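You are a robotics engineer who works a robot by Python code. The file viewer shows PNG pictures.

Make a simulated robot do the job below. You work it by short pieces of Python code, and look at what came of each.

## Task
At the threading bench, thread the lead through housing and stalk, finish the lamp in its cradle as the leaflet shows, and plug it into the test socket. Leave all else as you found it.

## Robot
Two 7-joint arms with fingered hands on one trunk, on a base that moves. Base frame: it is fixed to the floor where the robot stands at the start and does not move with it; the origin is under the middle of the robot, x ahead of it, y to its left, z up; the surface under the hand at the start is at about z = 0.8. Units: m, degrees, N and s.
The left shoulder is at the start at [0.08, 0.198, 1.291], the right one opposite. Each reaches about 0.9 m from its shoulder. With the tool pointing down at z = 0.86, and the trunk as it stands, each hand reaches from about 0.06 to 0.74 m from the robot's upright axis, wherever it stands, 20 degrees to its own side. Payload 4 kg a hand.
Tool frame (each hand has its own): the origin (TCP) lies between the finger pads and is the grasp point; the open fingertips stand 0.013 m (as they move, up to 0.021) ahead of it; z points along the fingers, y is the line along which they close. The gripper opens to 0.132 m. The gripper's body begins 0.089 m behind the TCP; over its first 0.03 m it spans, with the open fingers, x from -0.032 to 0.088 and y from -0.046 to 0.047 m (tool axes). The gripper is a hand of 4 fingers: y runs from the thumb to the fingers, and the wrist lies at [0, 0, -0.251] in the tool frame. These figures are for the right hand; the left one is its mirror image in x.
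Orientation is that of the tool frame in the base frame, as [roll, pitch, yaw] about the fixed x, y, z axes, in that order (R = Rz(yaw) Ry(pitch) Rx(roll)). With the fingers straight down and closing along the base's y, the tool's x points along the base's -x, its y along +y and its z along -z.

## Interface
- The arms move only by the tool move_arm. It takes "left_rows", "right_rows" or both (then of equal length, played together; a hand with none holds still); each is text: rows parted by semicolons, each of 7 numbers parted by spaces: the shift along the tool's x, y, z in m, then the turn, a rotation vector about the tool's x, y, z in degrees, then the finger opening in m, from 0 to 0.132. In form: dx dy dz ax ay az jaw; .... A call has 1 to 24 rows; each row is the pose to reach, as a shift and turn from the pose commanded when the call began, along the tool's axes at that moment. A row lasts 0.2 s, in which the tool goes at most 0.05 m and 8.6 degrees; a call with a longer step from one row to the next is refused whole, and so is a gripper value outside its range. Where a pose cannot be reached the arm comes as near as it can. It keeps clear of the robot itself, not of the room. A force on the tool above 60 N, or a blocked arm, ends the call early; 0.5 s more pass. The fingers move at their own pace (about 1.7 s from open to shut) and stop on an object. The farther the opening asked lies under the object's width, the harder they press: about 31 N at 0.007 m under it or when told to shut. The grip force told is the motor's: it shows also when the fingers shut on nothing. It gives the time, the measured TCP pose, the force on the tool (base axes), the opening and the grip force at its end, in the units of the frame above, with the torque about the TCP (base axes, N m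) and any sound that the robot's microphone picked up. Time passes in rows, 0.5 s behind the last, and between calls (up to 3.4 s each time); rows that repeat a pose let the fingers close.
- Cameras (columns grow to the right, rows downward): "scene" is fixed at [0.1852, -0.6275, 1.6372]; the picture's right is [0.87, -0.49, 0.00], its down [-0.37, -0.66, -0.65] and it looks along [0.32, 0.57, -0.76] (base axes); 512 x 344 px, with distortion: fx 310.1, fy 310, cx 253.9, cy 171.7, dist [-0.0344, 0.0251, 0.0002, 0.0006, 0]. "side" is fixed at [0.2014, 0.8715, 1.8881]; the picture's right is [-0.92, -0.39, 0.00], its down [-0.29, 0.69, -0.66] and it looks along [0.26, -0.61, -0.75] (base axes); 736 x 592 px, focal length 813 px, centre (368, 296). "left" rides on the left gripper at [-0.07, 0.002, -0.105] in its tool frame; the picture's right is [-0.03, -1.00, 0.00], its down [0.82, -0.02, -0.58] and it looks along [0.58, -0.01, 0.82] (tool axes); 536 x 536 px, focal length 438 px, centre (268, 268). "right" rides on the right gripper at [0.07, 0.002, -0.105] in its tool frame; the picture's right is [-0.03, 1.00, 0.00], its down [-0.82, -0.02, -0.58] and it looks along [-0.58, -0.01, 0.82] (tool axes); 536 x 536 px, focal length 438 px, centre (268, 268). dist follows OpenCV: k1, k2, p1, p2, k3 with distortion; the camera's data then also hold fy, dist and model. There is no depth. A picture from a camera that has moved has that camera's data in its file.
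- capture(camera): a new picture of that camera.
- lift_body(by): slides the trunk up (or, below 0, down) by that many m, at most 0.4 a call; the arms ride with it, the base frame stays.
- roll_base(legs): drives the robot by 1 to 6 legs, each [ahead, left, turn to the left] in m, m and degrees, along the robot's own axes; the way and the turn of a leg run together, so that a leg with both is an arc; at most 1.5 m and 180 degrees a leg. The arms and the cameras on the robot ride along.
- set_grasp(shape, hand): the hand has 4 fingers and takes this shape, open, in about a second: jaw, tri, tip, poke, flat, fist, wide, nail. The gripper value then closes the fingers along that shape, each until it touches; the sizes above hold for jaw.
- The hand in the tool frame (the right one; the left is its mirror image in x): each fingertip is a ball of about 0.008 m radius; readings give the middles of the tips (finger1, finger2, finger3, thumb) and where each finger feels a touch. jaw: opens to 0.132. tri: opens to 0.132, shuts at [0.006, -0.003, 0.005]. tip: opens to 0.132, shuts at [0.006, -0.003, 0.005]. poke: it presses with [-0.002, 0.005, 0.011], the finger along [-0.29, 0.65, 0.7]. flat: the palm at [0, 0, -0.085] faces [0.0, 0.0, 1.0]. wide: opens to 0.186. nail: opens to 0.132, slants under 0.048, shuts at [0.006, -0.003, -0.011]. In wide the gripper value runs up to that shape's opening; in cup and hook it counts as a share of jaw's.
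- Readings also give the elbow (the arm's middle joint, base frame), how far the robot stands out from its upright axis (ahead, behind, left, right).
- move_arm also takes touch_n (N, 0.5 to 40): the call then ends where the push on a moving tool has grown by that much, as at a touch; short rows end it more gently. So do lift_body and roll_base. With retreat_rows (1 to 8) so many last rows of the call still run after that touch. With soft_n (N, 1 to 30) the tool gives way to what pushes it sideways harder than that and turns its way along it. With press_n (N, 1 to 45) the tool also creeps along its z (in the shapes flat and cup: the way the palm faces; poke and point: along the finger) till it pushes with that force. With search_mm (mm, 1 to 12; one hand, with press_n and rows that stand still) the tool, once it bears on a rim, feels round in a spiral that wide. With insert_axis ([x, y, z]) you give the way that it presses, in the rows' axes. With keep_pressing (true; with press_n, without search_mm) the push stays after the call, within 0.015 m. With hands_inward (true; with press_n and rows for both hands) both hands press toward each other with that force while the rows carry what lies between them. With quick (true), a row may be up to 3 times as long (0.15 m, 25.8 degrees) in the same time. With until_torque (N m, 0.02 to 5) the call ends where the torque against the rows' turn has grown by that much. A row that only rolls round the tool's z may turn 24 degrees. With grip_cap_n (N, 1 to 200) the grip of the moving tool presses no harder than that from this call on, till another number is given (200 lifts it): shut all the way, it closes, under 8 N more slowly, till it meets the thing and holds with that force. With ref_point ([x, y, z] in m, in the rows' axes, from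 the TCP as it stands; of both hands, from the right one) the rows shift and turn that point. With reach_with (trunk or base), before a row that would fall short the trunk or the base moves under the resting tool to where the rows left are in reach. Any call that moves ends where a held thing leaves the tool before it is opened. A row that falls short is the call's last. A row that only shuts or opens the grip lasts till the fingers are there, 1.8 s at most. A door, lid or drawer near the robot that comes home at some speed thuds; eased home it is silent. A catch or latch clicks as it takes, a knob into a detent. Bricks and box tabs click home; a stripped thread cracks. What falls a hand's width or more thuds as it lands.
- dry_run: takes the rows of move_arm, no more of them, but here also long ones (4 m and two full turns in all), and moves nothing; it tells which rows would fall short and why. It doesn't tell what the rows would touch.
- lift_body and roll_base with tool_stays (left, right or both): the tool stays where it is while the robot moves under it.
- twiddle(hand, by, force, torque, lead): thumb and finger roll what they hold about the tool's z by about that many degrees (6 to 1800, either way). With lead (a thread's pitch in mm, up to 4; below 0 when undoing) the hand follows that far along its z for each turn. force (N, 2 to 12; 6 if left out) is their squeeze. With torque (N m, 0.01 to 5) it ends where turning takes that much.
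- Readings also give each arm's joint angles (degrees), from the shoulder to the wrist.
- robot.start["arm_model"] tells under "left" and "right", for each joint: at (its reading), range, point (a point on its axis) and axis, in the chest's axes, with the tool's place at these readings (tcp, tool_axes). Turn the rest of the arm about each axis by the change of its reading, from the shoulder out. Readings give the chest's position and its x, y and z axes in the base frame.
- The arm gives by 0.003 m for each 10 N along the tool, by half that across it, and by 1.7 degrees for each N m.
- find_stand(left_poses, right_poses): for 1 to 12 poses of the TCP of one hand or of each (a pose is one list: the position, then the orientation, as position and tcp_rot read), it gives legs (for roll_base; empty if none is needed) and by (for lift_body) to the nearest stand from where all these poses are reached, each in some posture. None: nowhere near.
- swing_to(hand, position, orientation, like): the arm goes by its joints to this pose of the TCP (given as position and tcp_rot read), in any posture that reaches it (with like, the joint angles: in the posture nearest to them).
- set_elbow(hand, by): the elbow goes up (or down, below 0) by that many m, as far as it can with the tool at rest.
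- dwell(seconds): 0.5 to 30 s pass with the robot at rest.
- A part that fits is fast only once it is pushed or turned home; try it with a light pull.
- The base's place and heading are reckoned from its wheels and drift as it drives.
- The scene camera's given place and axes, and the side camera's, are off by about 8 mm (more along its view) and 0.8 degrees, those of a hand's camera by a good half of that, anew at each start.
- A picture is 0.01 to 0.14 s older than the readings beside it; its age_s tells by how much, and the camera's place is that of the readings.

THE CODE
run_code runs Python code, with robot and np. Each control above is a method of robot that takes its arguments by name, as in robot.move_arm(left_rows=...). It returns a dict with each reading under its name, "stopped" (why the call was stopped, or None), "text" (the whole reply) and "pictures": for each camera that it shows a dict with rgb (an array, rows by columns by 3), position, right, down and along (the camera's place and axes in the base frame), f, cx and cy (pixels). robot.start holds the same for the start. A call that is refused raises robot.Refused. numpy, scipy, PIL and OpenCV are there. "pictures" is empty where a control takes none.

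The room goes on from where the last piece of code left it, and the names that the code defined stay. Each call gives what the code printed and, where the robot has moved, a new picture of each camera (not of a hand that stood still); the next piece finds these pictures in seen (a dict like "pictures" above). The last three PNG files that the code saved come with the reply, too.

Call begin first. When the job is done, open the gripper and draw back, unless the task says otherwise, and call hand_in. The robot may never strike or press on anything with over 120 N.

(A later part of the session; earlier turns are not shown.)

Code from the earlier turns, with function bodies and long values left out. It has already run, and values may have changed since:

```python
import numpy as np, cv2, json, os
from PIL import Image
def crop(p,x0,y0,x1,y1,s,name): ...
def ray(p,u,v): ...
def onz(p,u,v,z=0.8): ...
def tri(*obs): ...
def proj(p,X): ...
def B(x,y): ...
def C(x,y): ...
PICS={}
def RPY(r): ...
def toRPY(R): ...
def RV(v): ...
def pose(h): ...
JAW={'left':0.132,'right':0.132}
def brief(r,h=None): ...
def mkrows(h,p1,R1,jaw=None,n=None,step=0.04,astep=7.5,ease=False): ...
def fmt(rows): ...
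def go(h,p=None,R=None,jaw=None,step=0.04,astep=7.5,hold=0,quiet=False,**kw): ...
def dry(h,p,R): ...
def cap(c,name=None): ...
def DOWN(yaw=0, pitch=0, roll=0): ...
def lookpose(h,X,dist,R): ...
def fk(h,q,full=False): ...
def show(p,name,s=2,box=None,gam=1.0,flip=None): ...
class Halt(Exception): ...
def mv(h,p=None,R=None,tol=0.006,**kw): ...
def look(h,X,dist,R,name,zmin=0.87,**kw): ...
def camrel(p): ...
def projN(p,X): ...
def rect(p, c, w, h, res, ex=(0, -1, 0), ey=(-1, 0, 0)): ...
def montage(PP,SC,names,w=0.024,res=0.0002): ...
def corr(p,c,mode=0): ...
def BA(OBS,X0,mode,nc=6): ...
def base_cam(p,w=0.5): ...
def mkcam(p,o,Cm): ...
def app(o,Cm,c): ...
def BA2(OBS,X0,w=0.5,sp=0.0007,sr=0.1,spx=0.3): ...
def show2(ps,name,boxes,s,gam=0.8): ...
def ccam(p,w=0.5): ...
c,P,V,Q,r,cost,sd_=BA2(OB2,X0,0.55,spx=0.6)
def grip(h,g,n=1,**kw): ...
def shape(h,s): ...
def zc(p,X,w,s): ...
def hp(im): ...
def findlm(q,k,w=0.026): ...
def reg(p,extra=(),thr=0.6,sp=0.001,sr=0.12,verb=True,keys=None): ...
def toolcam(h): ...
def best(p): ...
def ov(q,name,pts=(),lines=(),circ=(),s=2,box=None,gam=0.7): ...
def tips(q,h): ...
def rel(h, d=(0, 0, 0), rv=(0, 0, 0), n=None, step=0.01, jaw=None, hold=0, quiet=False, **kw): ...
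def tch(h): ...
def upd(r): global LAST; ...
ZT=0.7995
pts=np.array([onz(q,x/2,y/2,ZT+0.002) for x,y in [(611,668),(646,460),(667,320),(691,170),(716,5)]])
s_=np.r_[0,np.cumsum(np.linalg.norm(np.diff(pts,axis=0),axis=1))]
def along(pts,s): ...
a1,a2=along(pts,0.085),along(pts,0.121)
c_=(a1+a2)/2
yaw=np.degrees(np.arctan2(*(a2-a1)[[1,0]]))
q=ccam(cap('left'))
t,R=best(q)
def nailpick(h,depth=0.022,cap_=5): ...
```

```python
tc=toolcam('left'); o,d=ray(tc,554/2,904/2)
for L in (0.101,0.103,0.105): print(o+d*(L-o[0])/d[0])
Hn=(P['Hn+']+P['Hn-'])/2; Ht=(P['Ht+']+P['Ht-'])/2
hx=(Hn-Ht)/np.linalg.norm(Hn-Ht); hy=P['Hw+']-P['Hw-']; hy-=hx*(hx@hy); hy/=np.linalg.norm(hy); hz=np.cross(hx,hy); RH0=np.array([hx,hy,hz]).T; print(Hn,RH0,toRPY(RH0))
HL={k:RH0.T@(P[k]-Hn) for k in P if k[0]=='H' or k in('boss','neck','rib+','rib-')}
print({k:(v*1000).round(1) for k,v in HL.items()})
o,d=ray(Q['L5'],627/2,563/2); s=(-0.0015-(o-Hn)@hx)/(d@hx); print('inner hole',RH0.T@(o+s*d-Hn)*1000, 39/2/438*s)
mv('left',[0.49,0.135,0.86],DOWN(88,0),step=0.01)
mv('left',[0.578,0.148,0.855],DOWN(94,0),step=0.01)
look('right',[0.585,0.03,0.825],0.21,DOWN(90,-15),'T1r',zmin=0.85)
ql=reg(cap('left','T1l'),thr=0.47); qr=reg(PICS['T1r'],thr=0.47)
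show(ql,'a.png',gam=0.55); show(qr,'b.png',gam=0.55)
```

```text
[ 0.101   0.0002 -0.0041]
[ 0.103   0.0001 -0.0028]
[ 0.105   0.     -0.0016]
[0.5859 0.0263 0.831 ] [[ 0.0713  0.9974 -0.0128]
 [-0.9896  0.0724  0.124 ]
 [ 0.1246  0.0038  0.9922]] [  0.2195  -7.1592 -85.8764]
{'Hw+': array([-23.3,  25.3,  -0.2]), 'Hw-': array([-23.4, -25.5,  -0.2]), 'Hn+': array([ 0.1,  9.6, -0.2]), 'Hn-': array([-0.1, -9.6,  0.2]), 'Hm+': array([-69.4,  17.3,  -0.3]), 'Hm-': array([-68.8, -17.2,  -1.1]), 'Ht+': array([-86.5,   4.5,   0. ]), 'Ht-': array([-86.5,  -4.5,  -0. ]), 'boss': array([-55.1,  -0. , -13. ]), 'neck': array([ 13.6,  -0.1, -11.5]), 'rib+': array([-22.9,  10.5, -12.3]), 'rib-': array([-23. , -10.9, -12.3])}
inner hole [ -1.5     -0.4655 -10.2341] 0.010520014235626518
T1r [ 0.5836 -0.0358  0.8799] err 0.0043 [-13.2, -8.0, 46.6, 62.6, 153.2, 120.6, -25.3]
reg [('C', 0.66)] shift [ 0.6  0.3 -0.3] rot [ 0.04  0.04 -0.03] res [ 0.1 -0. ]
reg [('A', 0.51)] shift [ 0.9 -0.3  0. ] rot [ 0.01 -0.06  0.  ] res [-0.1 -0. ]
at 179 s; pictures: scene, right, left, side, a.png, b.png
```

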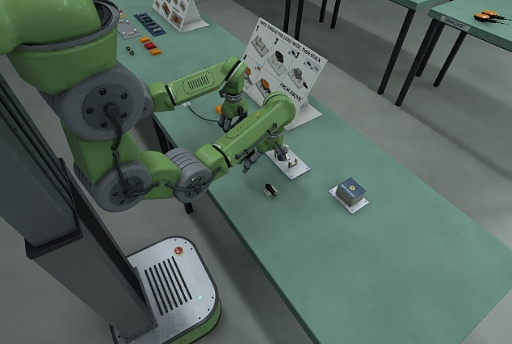

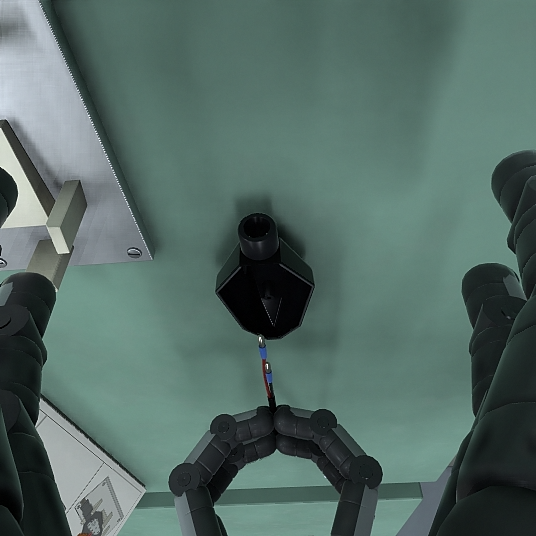

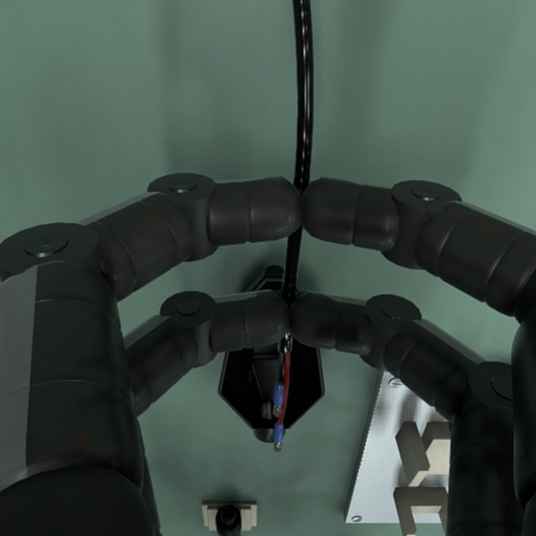

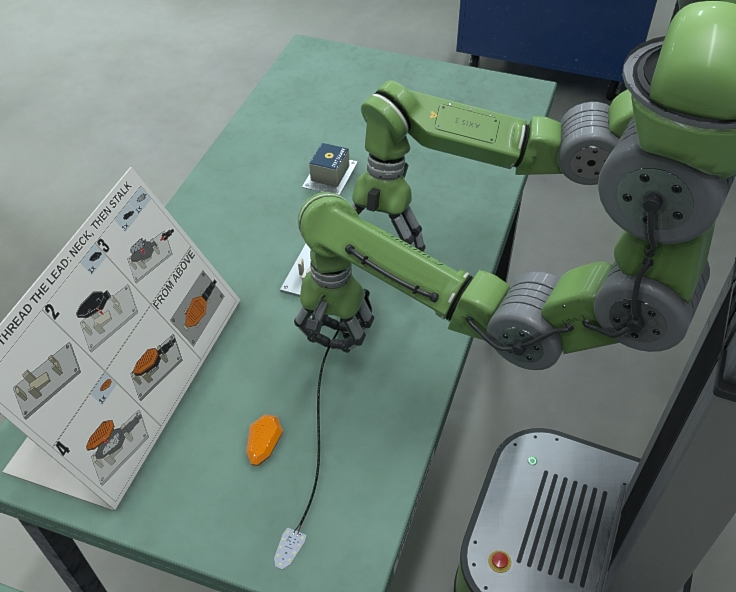

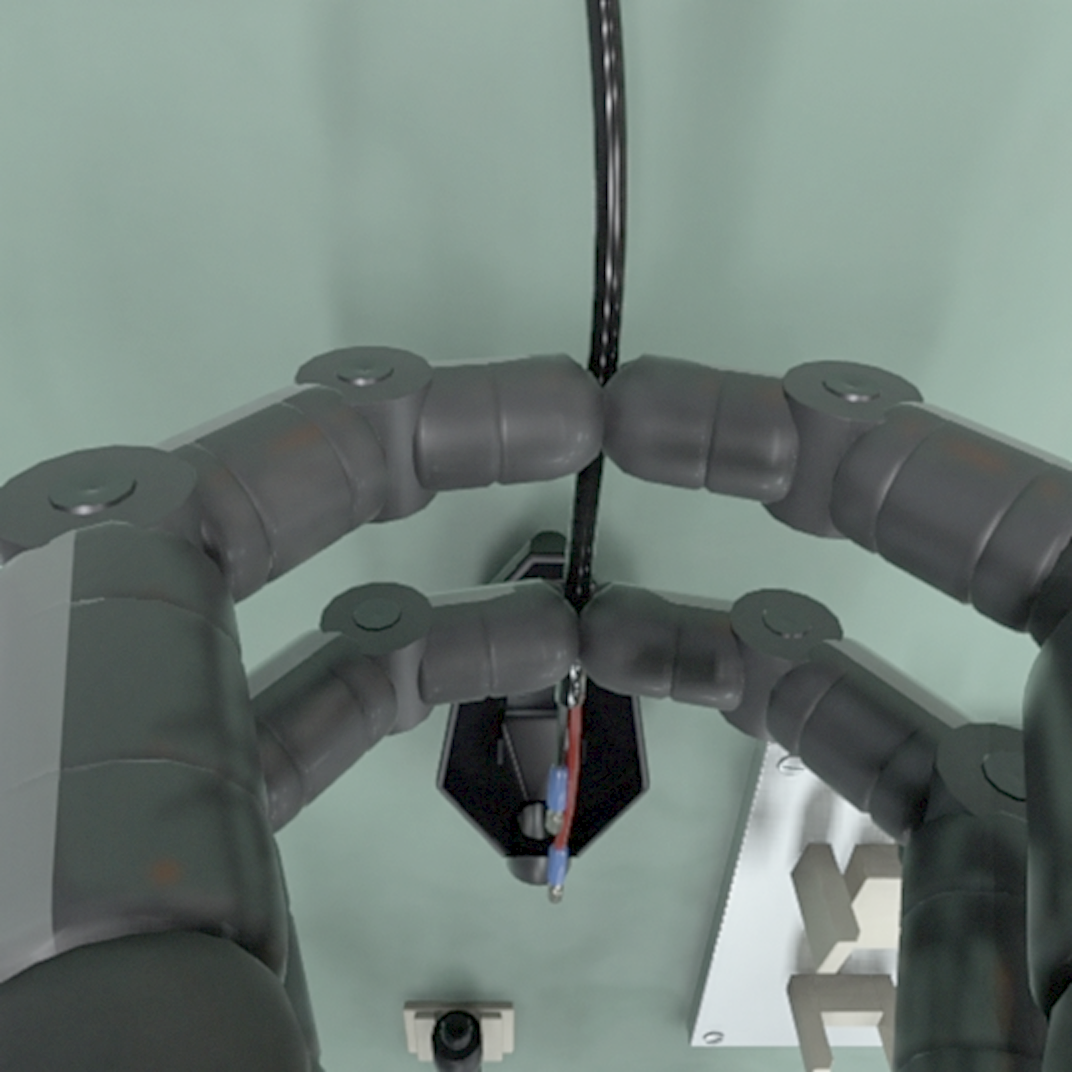

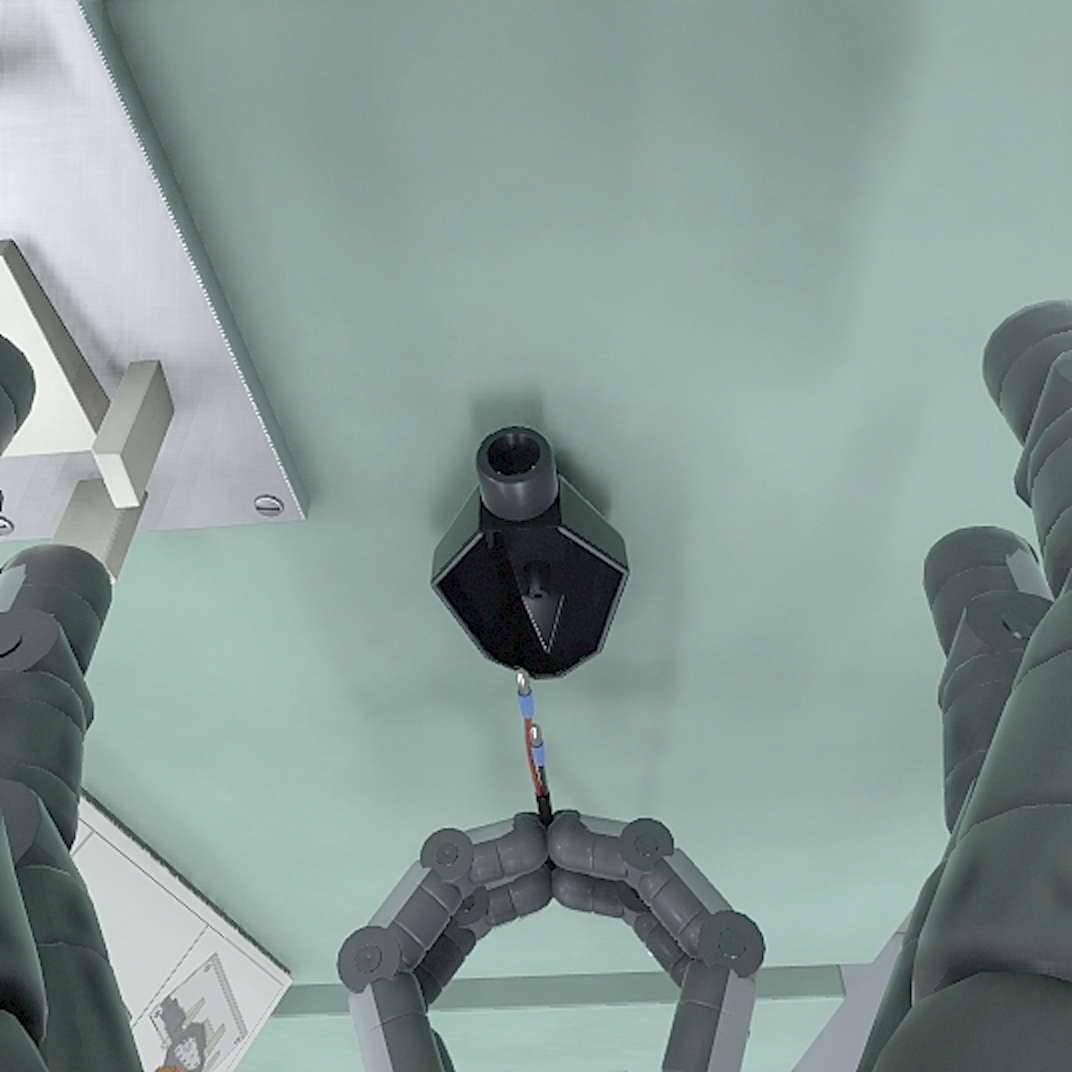

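```python
def ex(d,src=None):
    src=src or P
    return [(src[k],np.array(v)/2) for k,v in d.items()]
ql=reg(PICS['T1l'],ex({'Hw-':(437,785),'Hw+':(648,788),'Hn-':(504,856),'A':(790,766),'spig':(457,1029)}),thr=0.47)
qr=reg(PICS['T1r'],ex({'neck':(514,453),'Hw+':(432,580),'Hw-':(629,571)}),thr=0.47)
t,R=best(ql); print(t,toRPY(R),pose('left')[0])
for n,a_,b_ in [('tip',(556,899),(522,673)),('t2',(555,828),(535,727)),('sheath',(571,704),(543,795))]:
    X,e=tri((ql,a_[0]/2,a_[1]/2),(qr,b_[0]/2,b_[1]/2)); print(n,X,e,'tool',(R.T@(X-t)*1000).round(1),'hous',(RH0.T@(X-Hn)*1000).round(1))
print('bore dia',50/2/438*np.linalg.norm(P['neck']-qr['position']),78/2/438*np.linalg.norm(P['neck']-qr['position']))
```

```text
reg [('C', 0.66)] shift [ 0.8  0.9 -0.2] rot [0.11 0.12 0.12] res [-0.   0.3  0.1 -0.6 -0.3  0.1  0.5  0.2  0.2 -1.1 -0.3  0.5]
reg [('A', 0.51)] shift [ 1.3 -0.2 -0.1] rot [-0.   -0.02 -0.07] res [-0.4 -0.1  0.   1.8  0.1 -0.5  0.2 -0.2]
[0.58   0.1499 0.8549] [-179.5838    0.2835  -86.4365] [0.5786 0.1491 0.8547]
tip [0.5863 0.0485 0.8569] [0.2, 0.2] tool [101.6  -0.   -2.5] hous [-18.7   2.2  28.5]
t2 [0.5837 0.0736 0.8577] [0.05, 0.05] tool [76.4  1.1 -3.1] hous [-43.6   1.3  32.4]
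sheath [0.5824 0.1103 0.8598] [0.27, 0.27] tool [39.7  0.1 -5.1] hous [-79.7   2.7  39.1]
bore dia 0.011474161775115732 0.017899692369180542
at 179 s; pictures: none, as the robot has not moved
```

```python
TIP=np.array([0.1016,0,-0.0025])
def HW(x,y,z): return Hn+RH0@np.array([x,y,z])/1000
def put(h,X,xt,R,**kw): return mv(h,np.array(X)-R@xt,R,**kw)
Rn=DOWN(94.1,-5.4)
put('left',HW(-17,0,12),TIP,Rn,step=0.006)
put('left',HW(-15,0,-5.7),TIP,Rn,step=0.004)
def hlines(o=None,R=None):
    o=Hn if o is None else o; R=RH0 if R is None else R
    rim=np.array([[0,9.6,0],[-23.3,25.4,0],[-69.1,17.3,0],[-86.5,4.5,0],[-86.5,-4.5,0],[-69.1,-17.3,0],[-23.3,-25.4,0],[0,-9.6,0],[0,9.6,0]])/1000
    a=np.linspace(0,2*np.pi,25)
    rings=[np.c_[np.full(25,x),r_*np.cos(a),-11.3+r_*np.sin(a)]/1000 for x,r_ in[(-1.5,5.3),(13.6,5.5),(13.6,9)]]
    return [[o+R@p for p in L] for L in [rim]+rings]
ql=reg(cap('left','T2l'),thr=0.47); qr=reg(cap('right','T2r'),thr=0.47)
t,R=best(ql); print(RH0.T@(t+R@TIP-Hn)*1000)
show(ql,'a.png',box=(200,360,360,520),s=6,gam=0.5); ov(ql,'b.png',lines=hlines(),box=(200,360,360,520),s=6,gam=0.5); show(qr,'c.png',box=(190,200,350,360),s=6,gam=0.5)
```

```text
reg [('A', 0.52)] shift [ 1.   0.6 -0.1] rot [ 0.02  0.05 -0.03] res [ 0.1 -0. ]
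reg [('A', 0.51)] shift [ 1.7 -0.1  0.5] rot [-0.02 -0.09 -0.01] res [-0.1  0. ]
[-15.3721   0.0262  -5.0323]
at 181 s; pictures: scene, left, side, a.png, b.png, c.png
```

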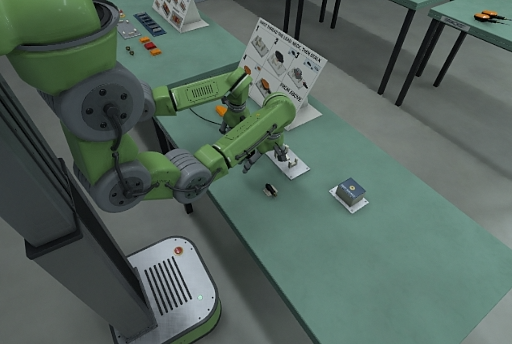

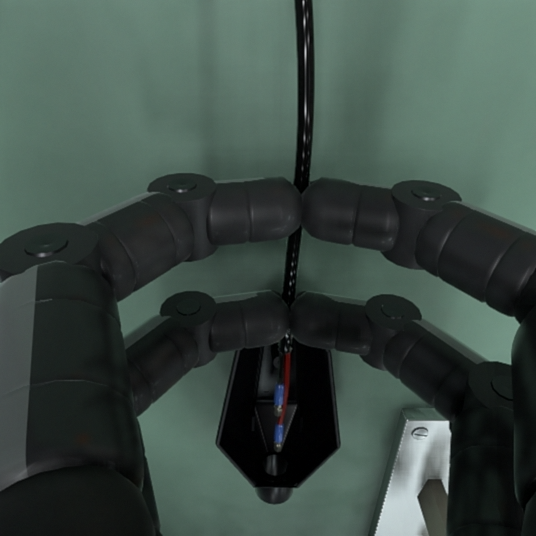

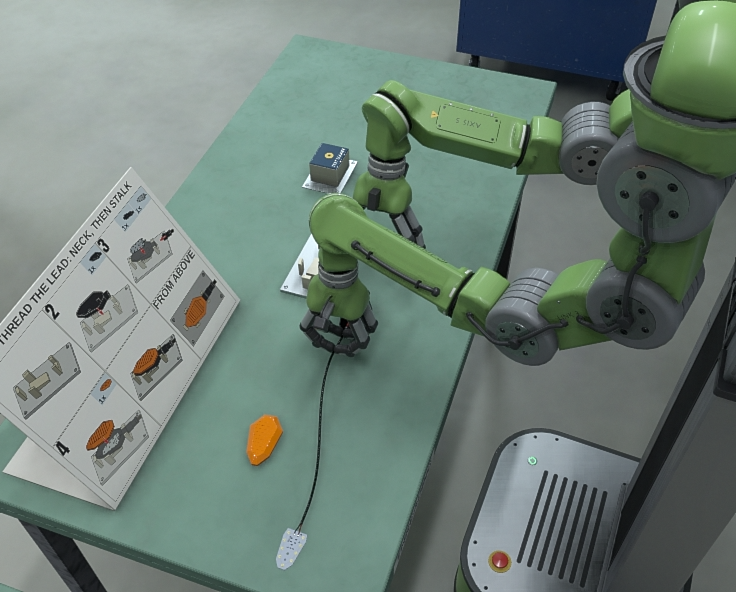

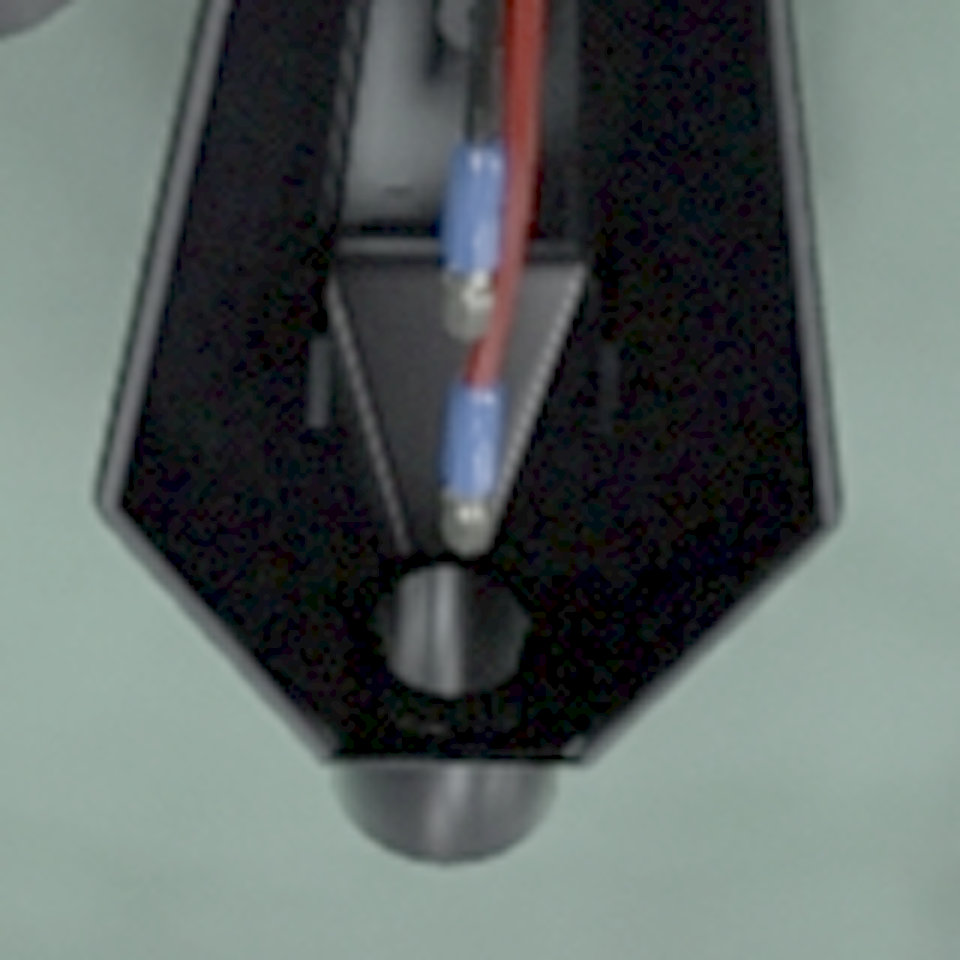

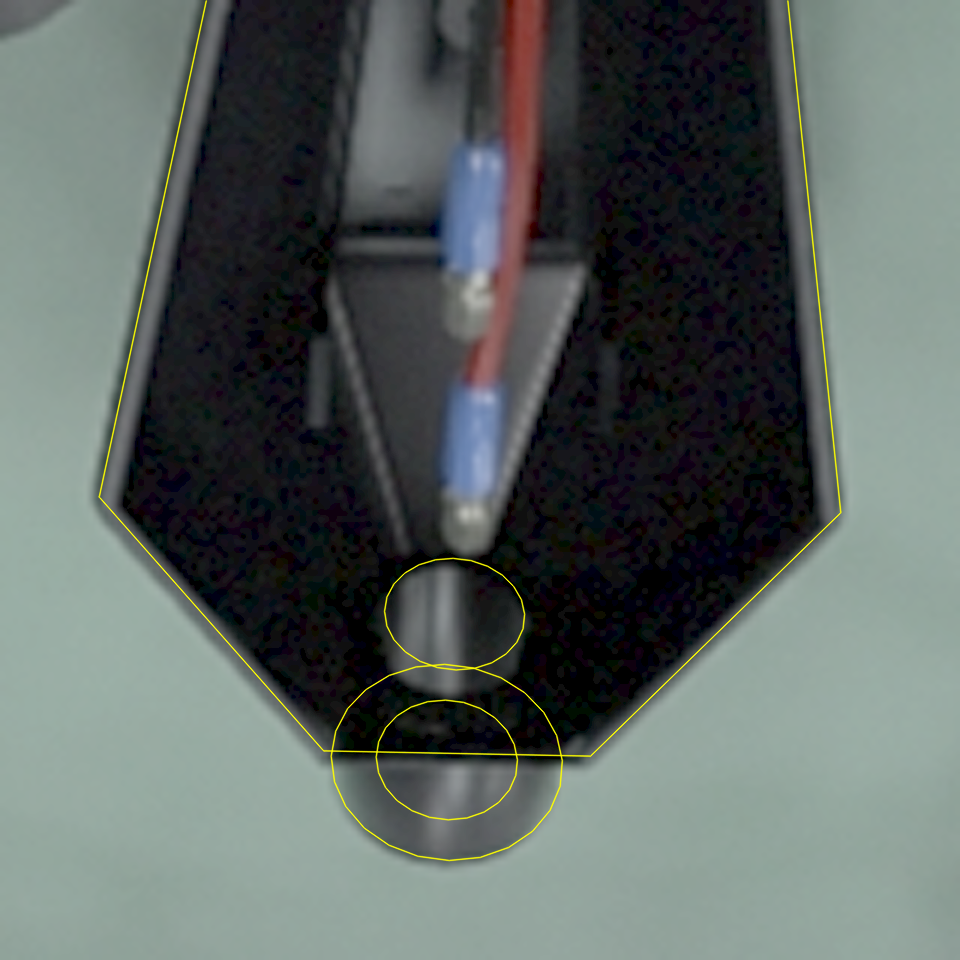

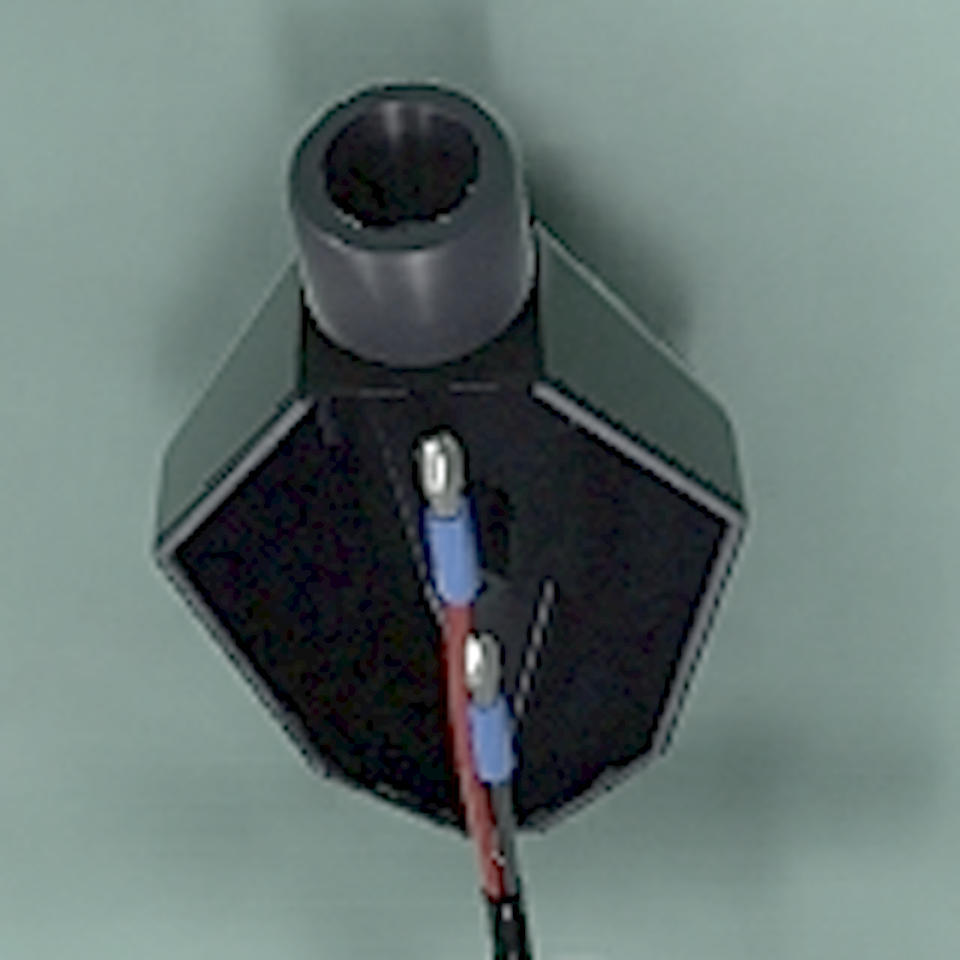

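```python
X,e=tri((ql,200+466/6,360+550/6),(qr,190+439/6,200+437/6)); Xh=RH0.T@(X-Hn)*1000; print(Xh,e)
def toH(h,cur,tgt,**kw): return rel(h,RH0@(np.array(tgt)-np.array(cur))/1000,**kw)
toH('left',Xh,[-1,0,-9.7],step=0.002,quiet=True)
im1=ov(ccam(cap('left')),None,box=(200,360,360,520),s=3.3,gam=0.5)
toH('left',[-1,0,-9.7],[12,0,-12.2],step=0.002,quiet=True)
im2=ov(ccam(cap('left')),None,box=(200,376,360,536),s=3.3,gam=0.5)
Image.fromarray(np.hstack([im1,im2])).save('a.png')
show(cap('right'),'b.png',box=(190,200,350,360),s=6,gam=0.5); brief({},'left'); tch('left')
```

```text
[-14.9103  -0.122   -4.2895] [0.24, 0.24]
left p [0.5771, 0.1148, 0.826] r [179.9, 5.4, -85.7] F [0.3, -0.2, -0.3] T [-0.04, 0.0, 0.04] gap 0.0 gf 10.0 j [-15.2, -2.9, 33.9, 64.8, 133.6, 120.6, -22.7]
  t None stopped None 
  tips [[-0.0177, 0.0067, -0.0103], [0.0179, 0.0082, -0.0109], [0.0181, -0.0075, -0.0099], [-0.0189, -0.0071, -0.0108]] touch [None, [0.0233, 0.0033, -0.003], [0.0223, -0.0013, -0.0034], None]
at 185 s; pictures: scene, left, side, a.png, b.png
```

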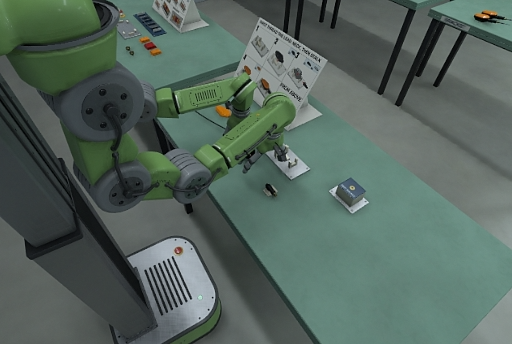

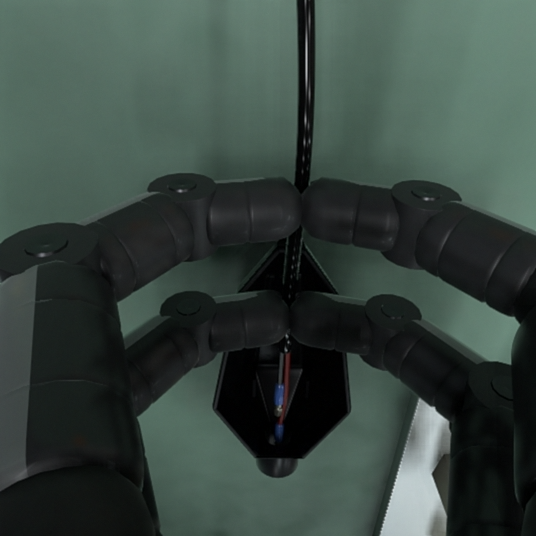

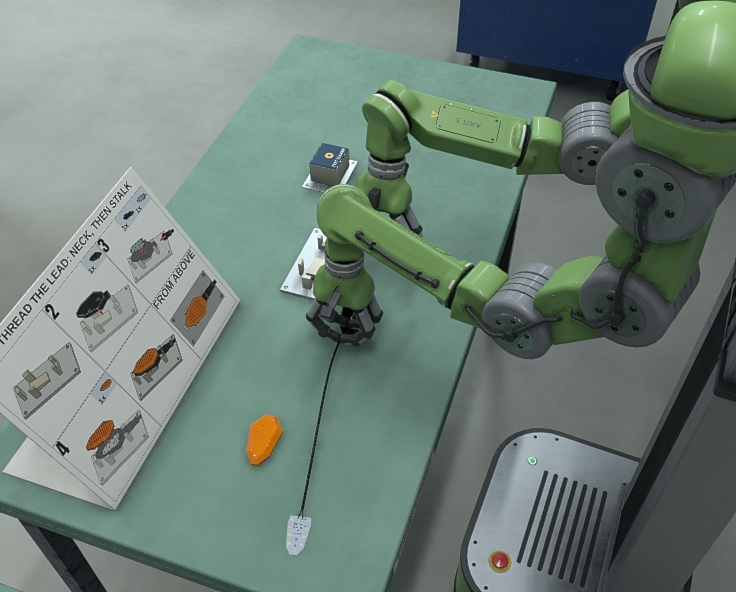

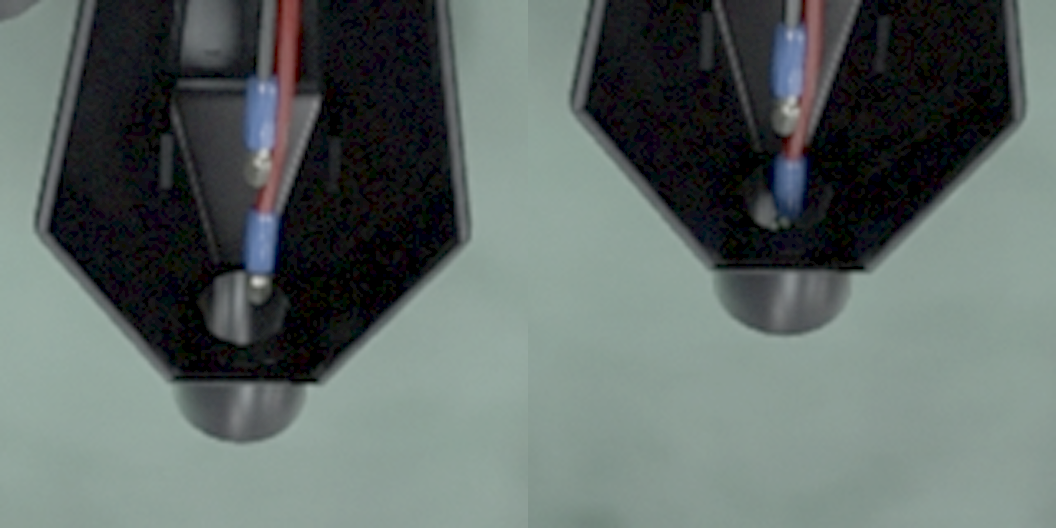

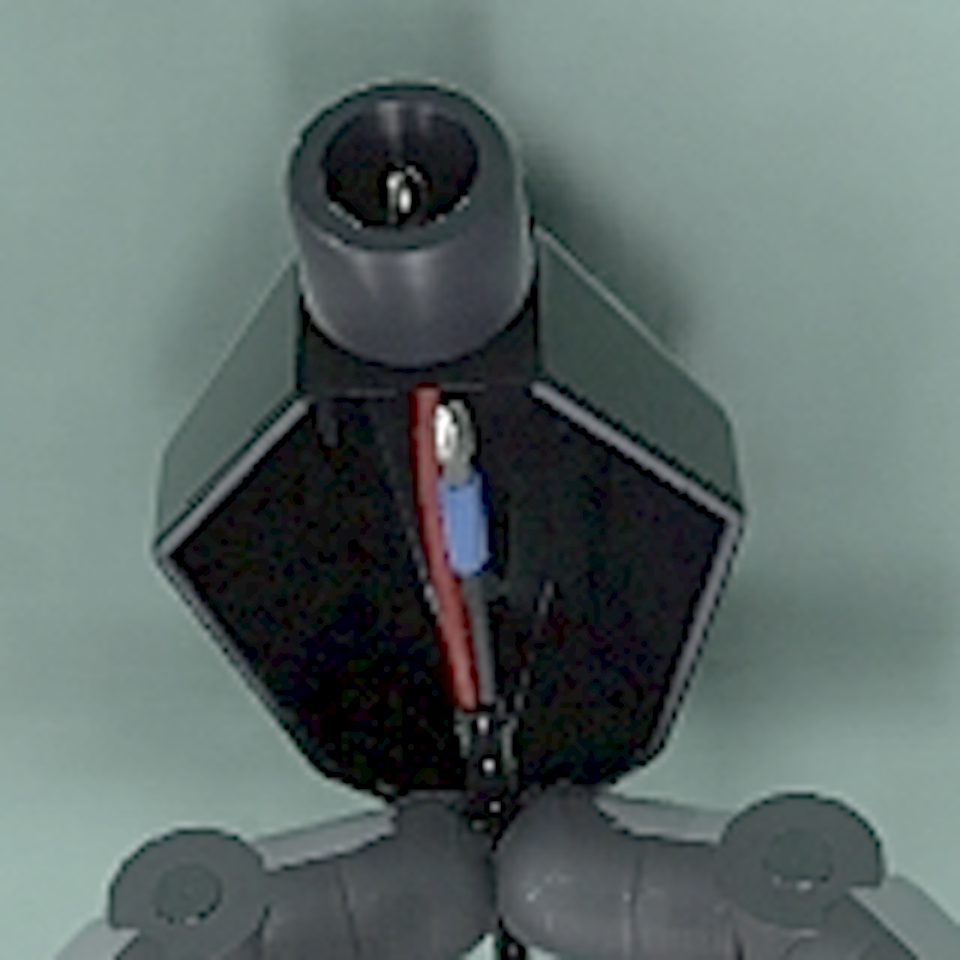

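```python
ims=[]
for i in range(2):
    toH('left',[0,0,0],[12,0,-2.9],step=0.002,quiet=True)
    qr=reg(cap('right'),thr=0.47,verb=False); ims.append(ov(qr,None,lines=hlines(),box=(190,160,350,360),s=3.3,gam=0.5)); tch('left')
Image.fromarray(np.hstack(ims)).save('a.png')
ql=ccam(cap('left')); t,R=best(ql); print(RH0.T@(t+R@TIP-Hn)*1000, [(RH0.T@(x-Hn)*1000).round(1) for x in tips(ql,'left')])
show(ql,'b.png',box=(190,300,380,500),s=5,gam=0.5)
```

```text
tips [[-0.0177, 0.0067, -0.0103], [0.0179, 0.0082, -0.0109], [0.0181, -0.0075, -0.0099], [-0.0189, -0.0071, -0.0108]] touch [None, [0.0226, 0.0033, -0.0022], [0.0218, -0.0011, -0.0027], None]
  tips [[-0.0177, 0.0067, -0.0103], [0.0179, 0.0082, -0.0109], [0.0181, -0.0075, -0.0099], [-0.0189, -0.0071, -0.0108]] touch [None, [0.0233, 0.0033, -0.0031], [0.022, -0.0012, -0.003], None]
[ 35.4406  -1.9672 -18.842 ] [array([-79.3,  -9.1,  14.8]), array([-44.4, -10.4,   7.7]), array([-44.5,   5.3,   6.6]), array([-80.4,   4.7,  15.5])]
at 188 s; pictures: scene, left, side, a.png, b.png
```

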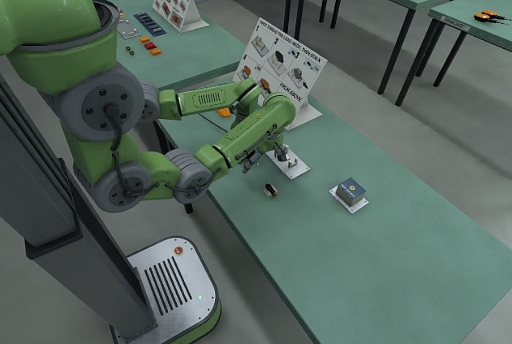

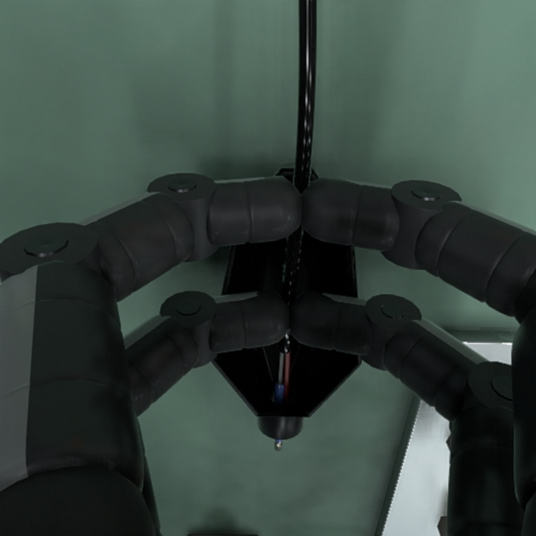

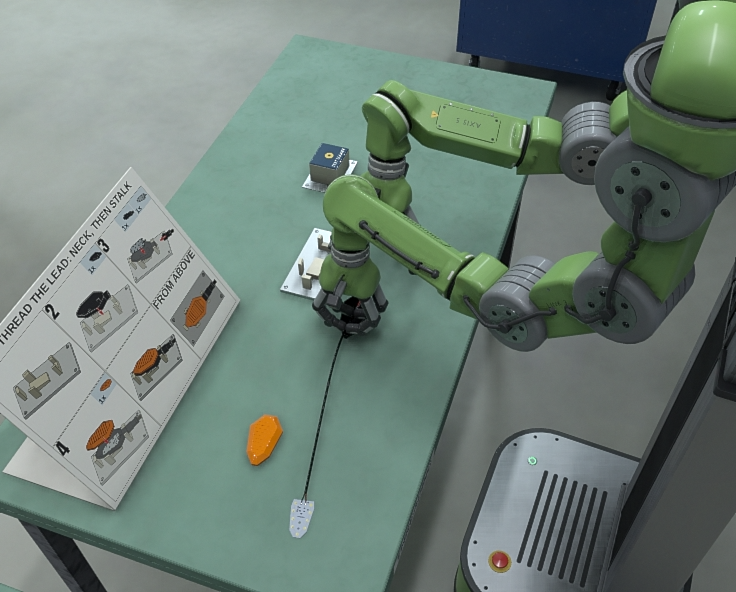

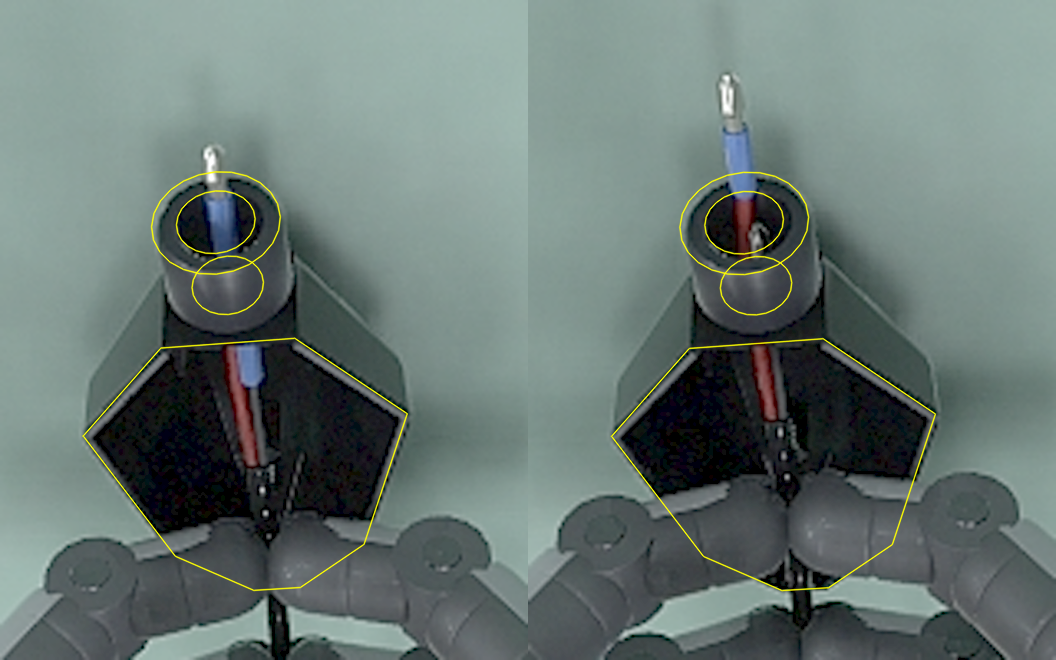

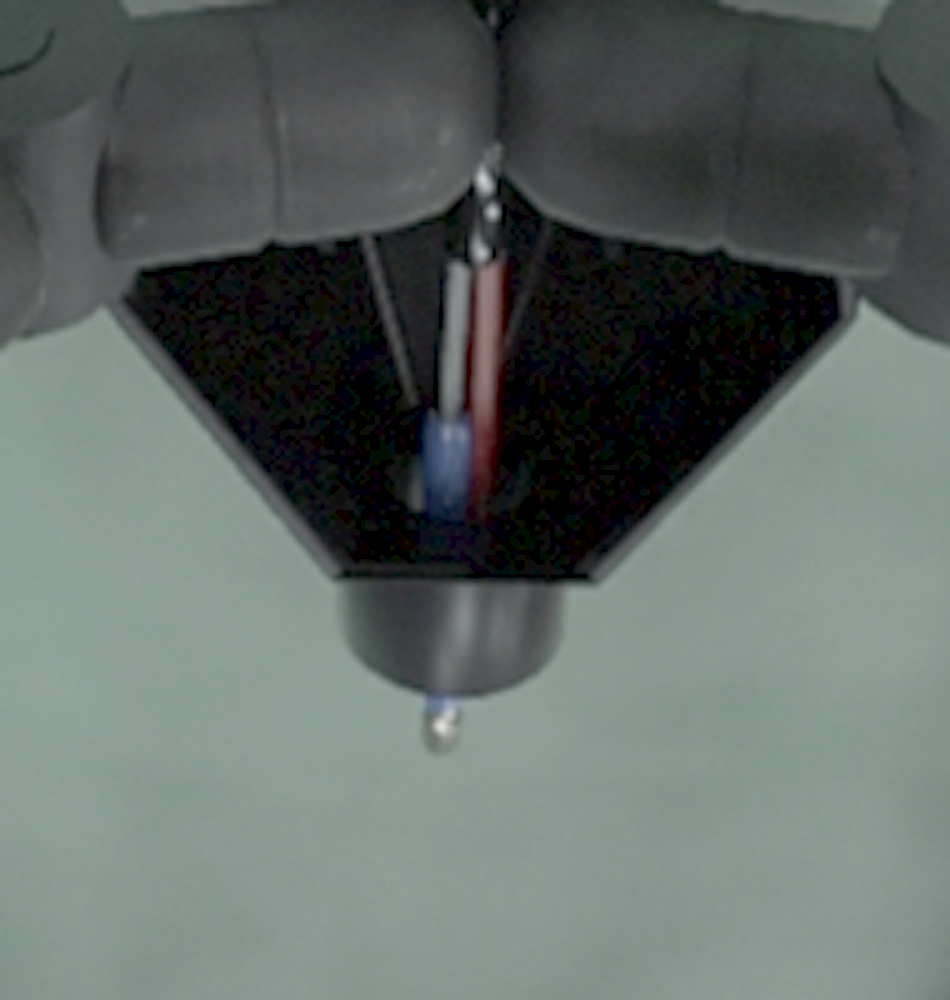

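```python
def about(h,C,rv,d=(0,0,0),n=6,quiet=True,**kw):
    # turn the tool about the world point C by rv (base axes), and shift by d
    p0,R0=pose(h); rows=[]
    for i in range(1,n+1):
        Ri=RV(np.array(rv)*i/n); p=C+Ri@(p0-C)+np.array(d)*i/n
        rows.append(list(R0.T@(p-p0))+list(R0.T@np.array(rv)*i/n)+[JAW[h]])
    r=upd(robot.move_arm(**{h+'_rows':fmt(rows)},**kw))
    if not quiet or r['stopped']: brief(r,h)
    return r
about('left',HW(6,0,-11),hy*4.0,n=4)
toH('left',[0,0,0],[10.5,0.7,-3.4],step=0.002,quiet=True); tch('left')
qr=reg(cap('right','T3r'),thr=0.47,verb=False); ov(qr,'a.png',lines=hlines(),box=(190,140,350,360),s=5,gam=0.5)
ql=ccam(cap('left','T3l')); t,R=best(ql); print(RH0.T@(t+R@TIP-Hn)*1000, [(RH0.T@(x-Hn)*1000).round(1) for x in tips(ql,'left')])
show(ql,'b.png',box=(190,300,380,500),s=5,gam=0.5); brief({},'left')
```

```text
tips [[-0.0177, 0.0067, -0.0103], [0.0179, 0.0082, -0.0109], [0.0181, -0.0075, -0.0099], [-0.0189, -0.0071, -0.0108]] touch [None, [0.0228, 0.0032, -0.0034], [0.0224, -0.0006, -0.003], None]
[ 44.307   -0.3979 -25.0863] [array([-67.8,  -7.2,  16.5]), array([-33.5,  -8.7,   6.9]), array([-33.6,   7. ,   5.8]), array([-68.8,   6.6,  17.3])]
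left p [0.5812, 0.0795, 0.8253] r [179.9, 9.4, -85.7] F [0.1, -0.1, -0.2] T [-0.02, -0.01, 0.01] gap 0.0 gf 10.2 j [-21.7, 2.1, 32.1, 60.1, 129.5, 121.8, -17.2]
  t None stopped None
at 191 s; pictures: scene, left, side, a.png, b.png
```

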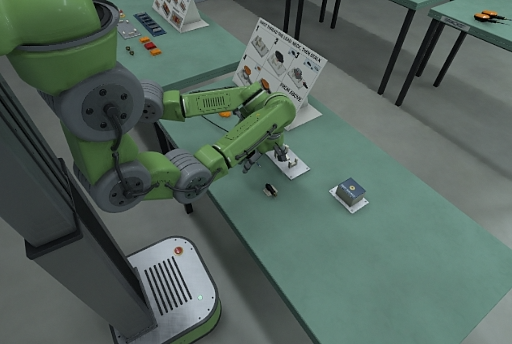

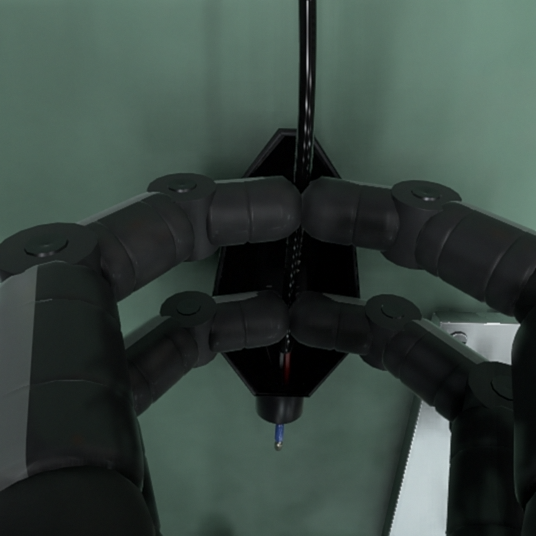

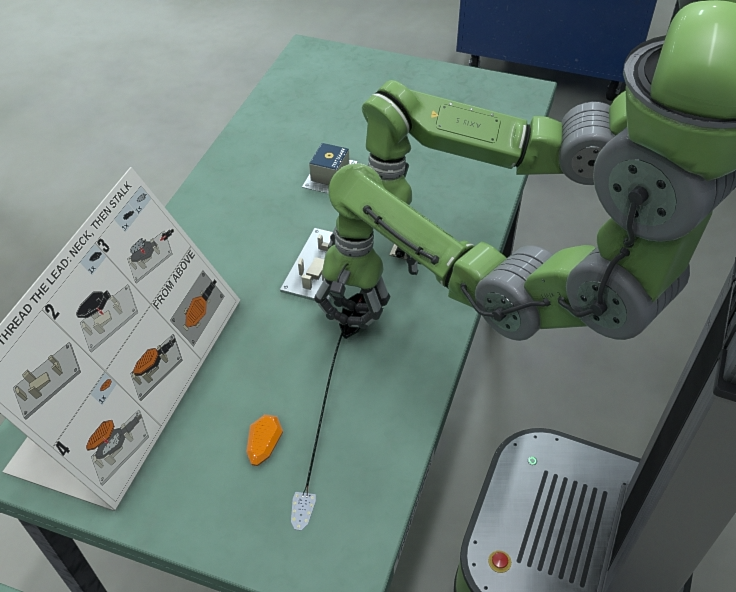

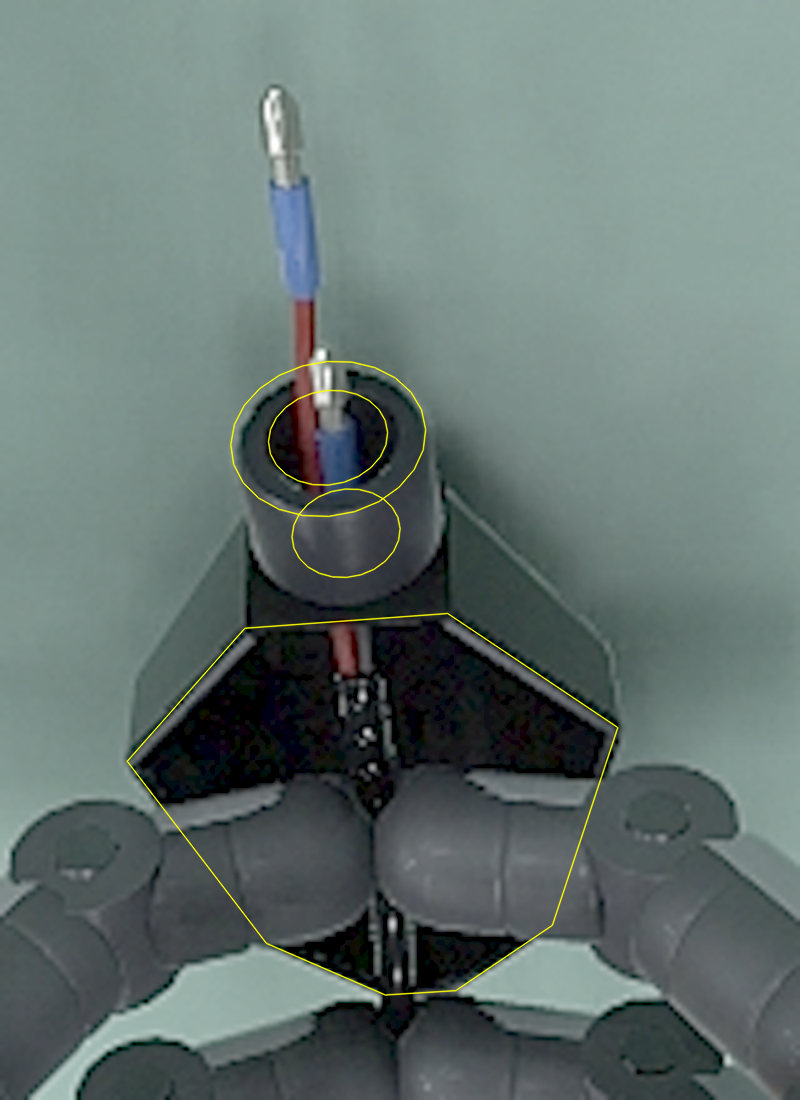

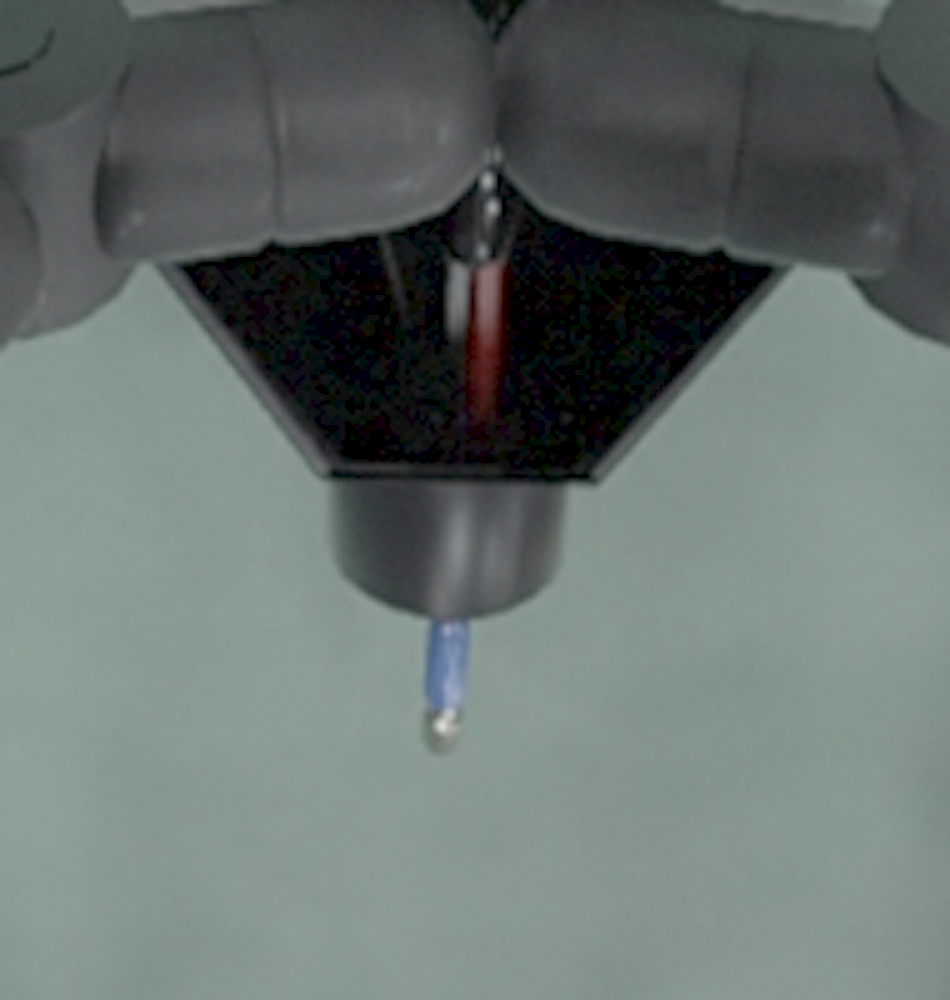

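```python
rel('left',[0,0,0.001],quiet=True)
grip('left',0.012)
rel('left',[0,0.004,0.03],step=0.005,quiet=True)
mv('left',[0.575,0.13,0.87],DOWN(94,0),jaw=0.05)
qr=reg(cap('right','T4r'),thr=0.47); ov(qr,'a.png',lines=hlines(),box=(190,140,350,360),s=5,gam=0.5)
ql=reg(cap('left','T4l'),thr=0.47); ov(ql,'b.png',lines=hlines(),gam=0.5)
```

```text
reg [('A', 0.49)] shift [ 1.5 -0.   0.6] rot [-0.03 -0.08 -0.01] res [-0.1  0. ]
reg [('C', 0.68)] shift [ 0.2  0.2 -0.2] rot [ 0.02  0.02 -0.01] res [ 0. -0.]
at 195 s; pictures: scene, left, side, a.png, b.png
```

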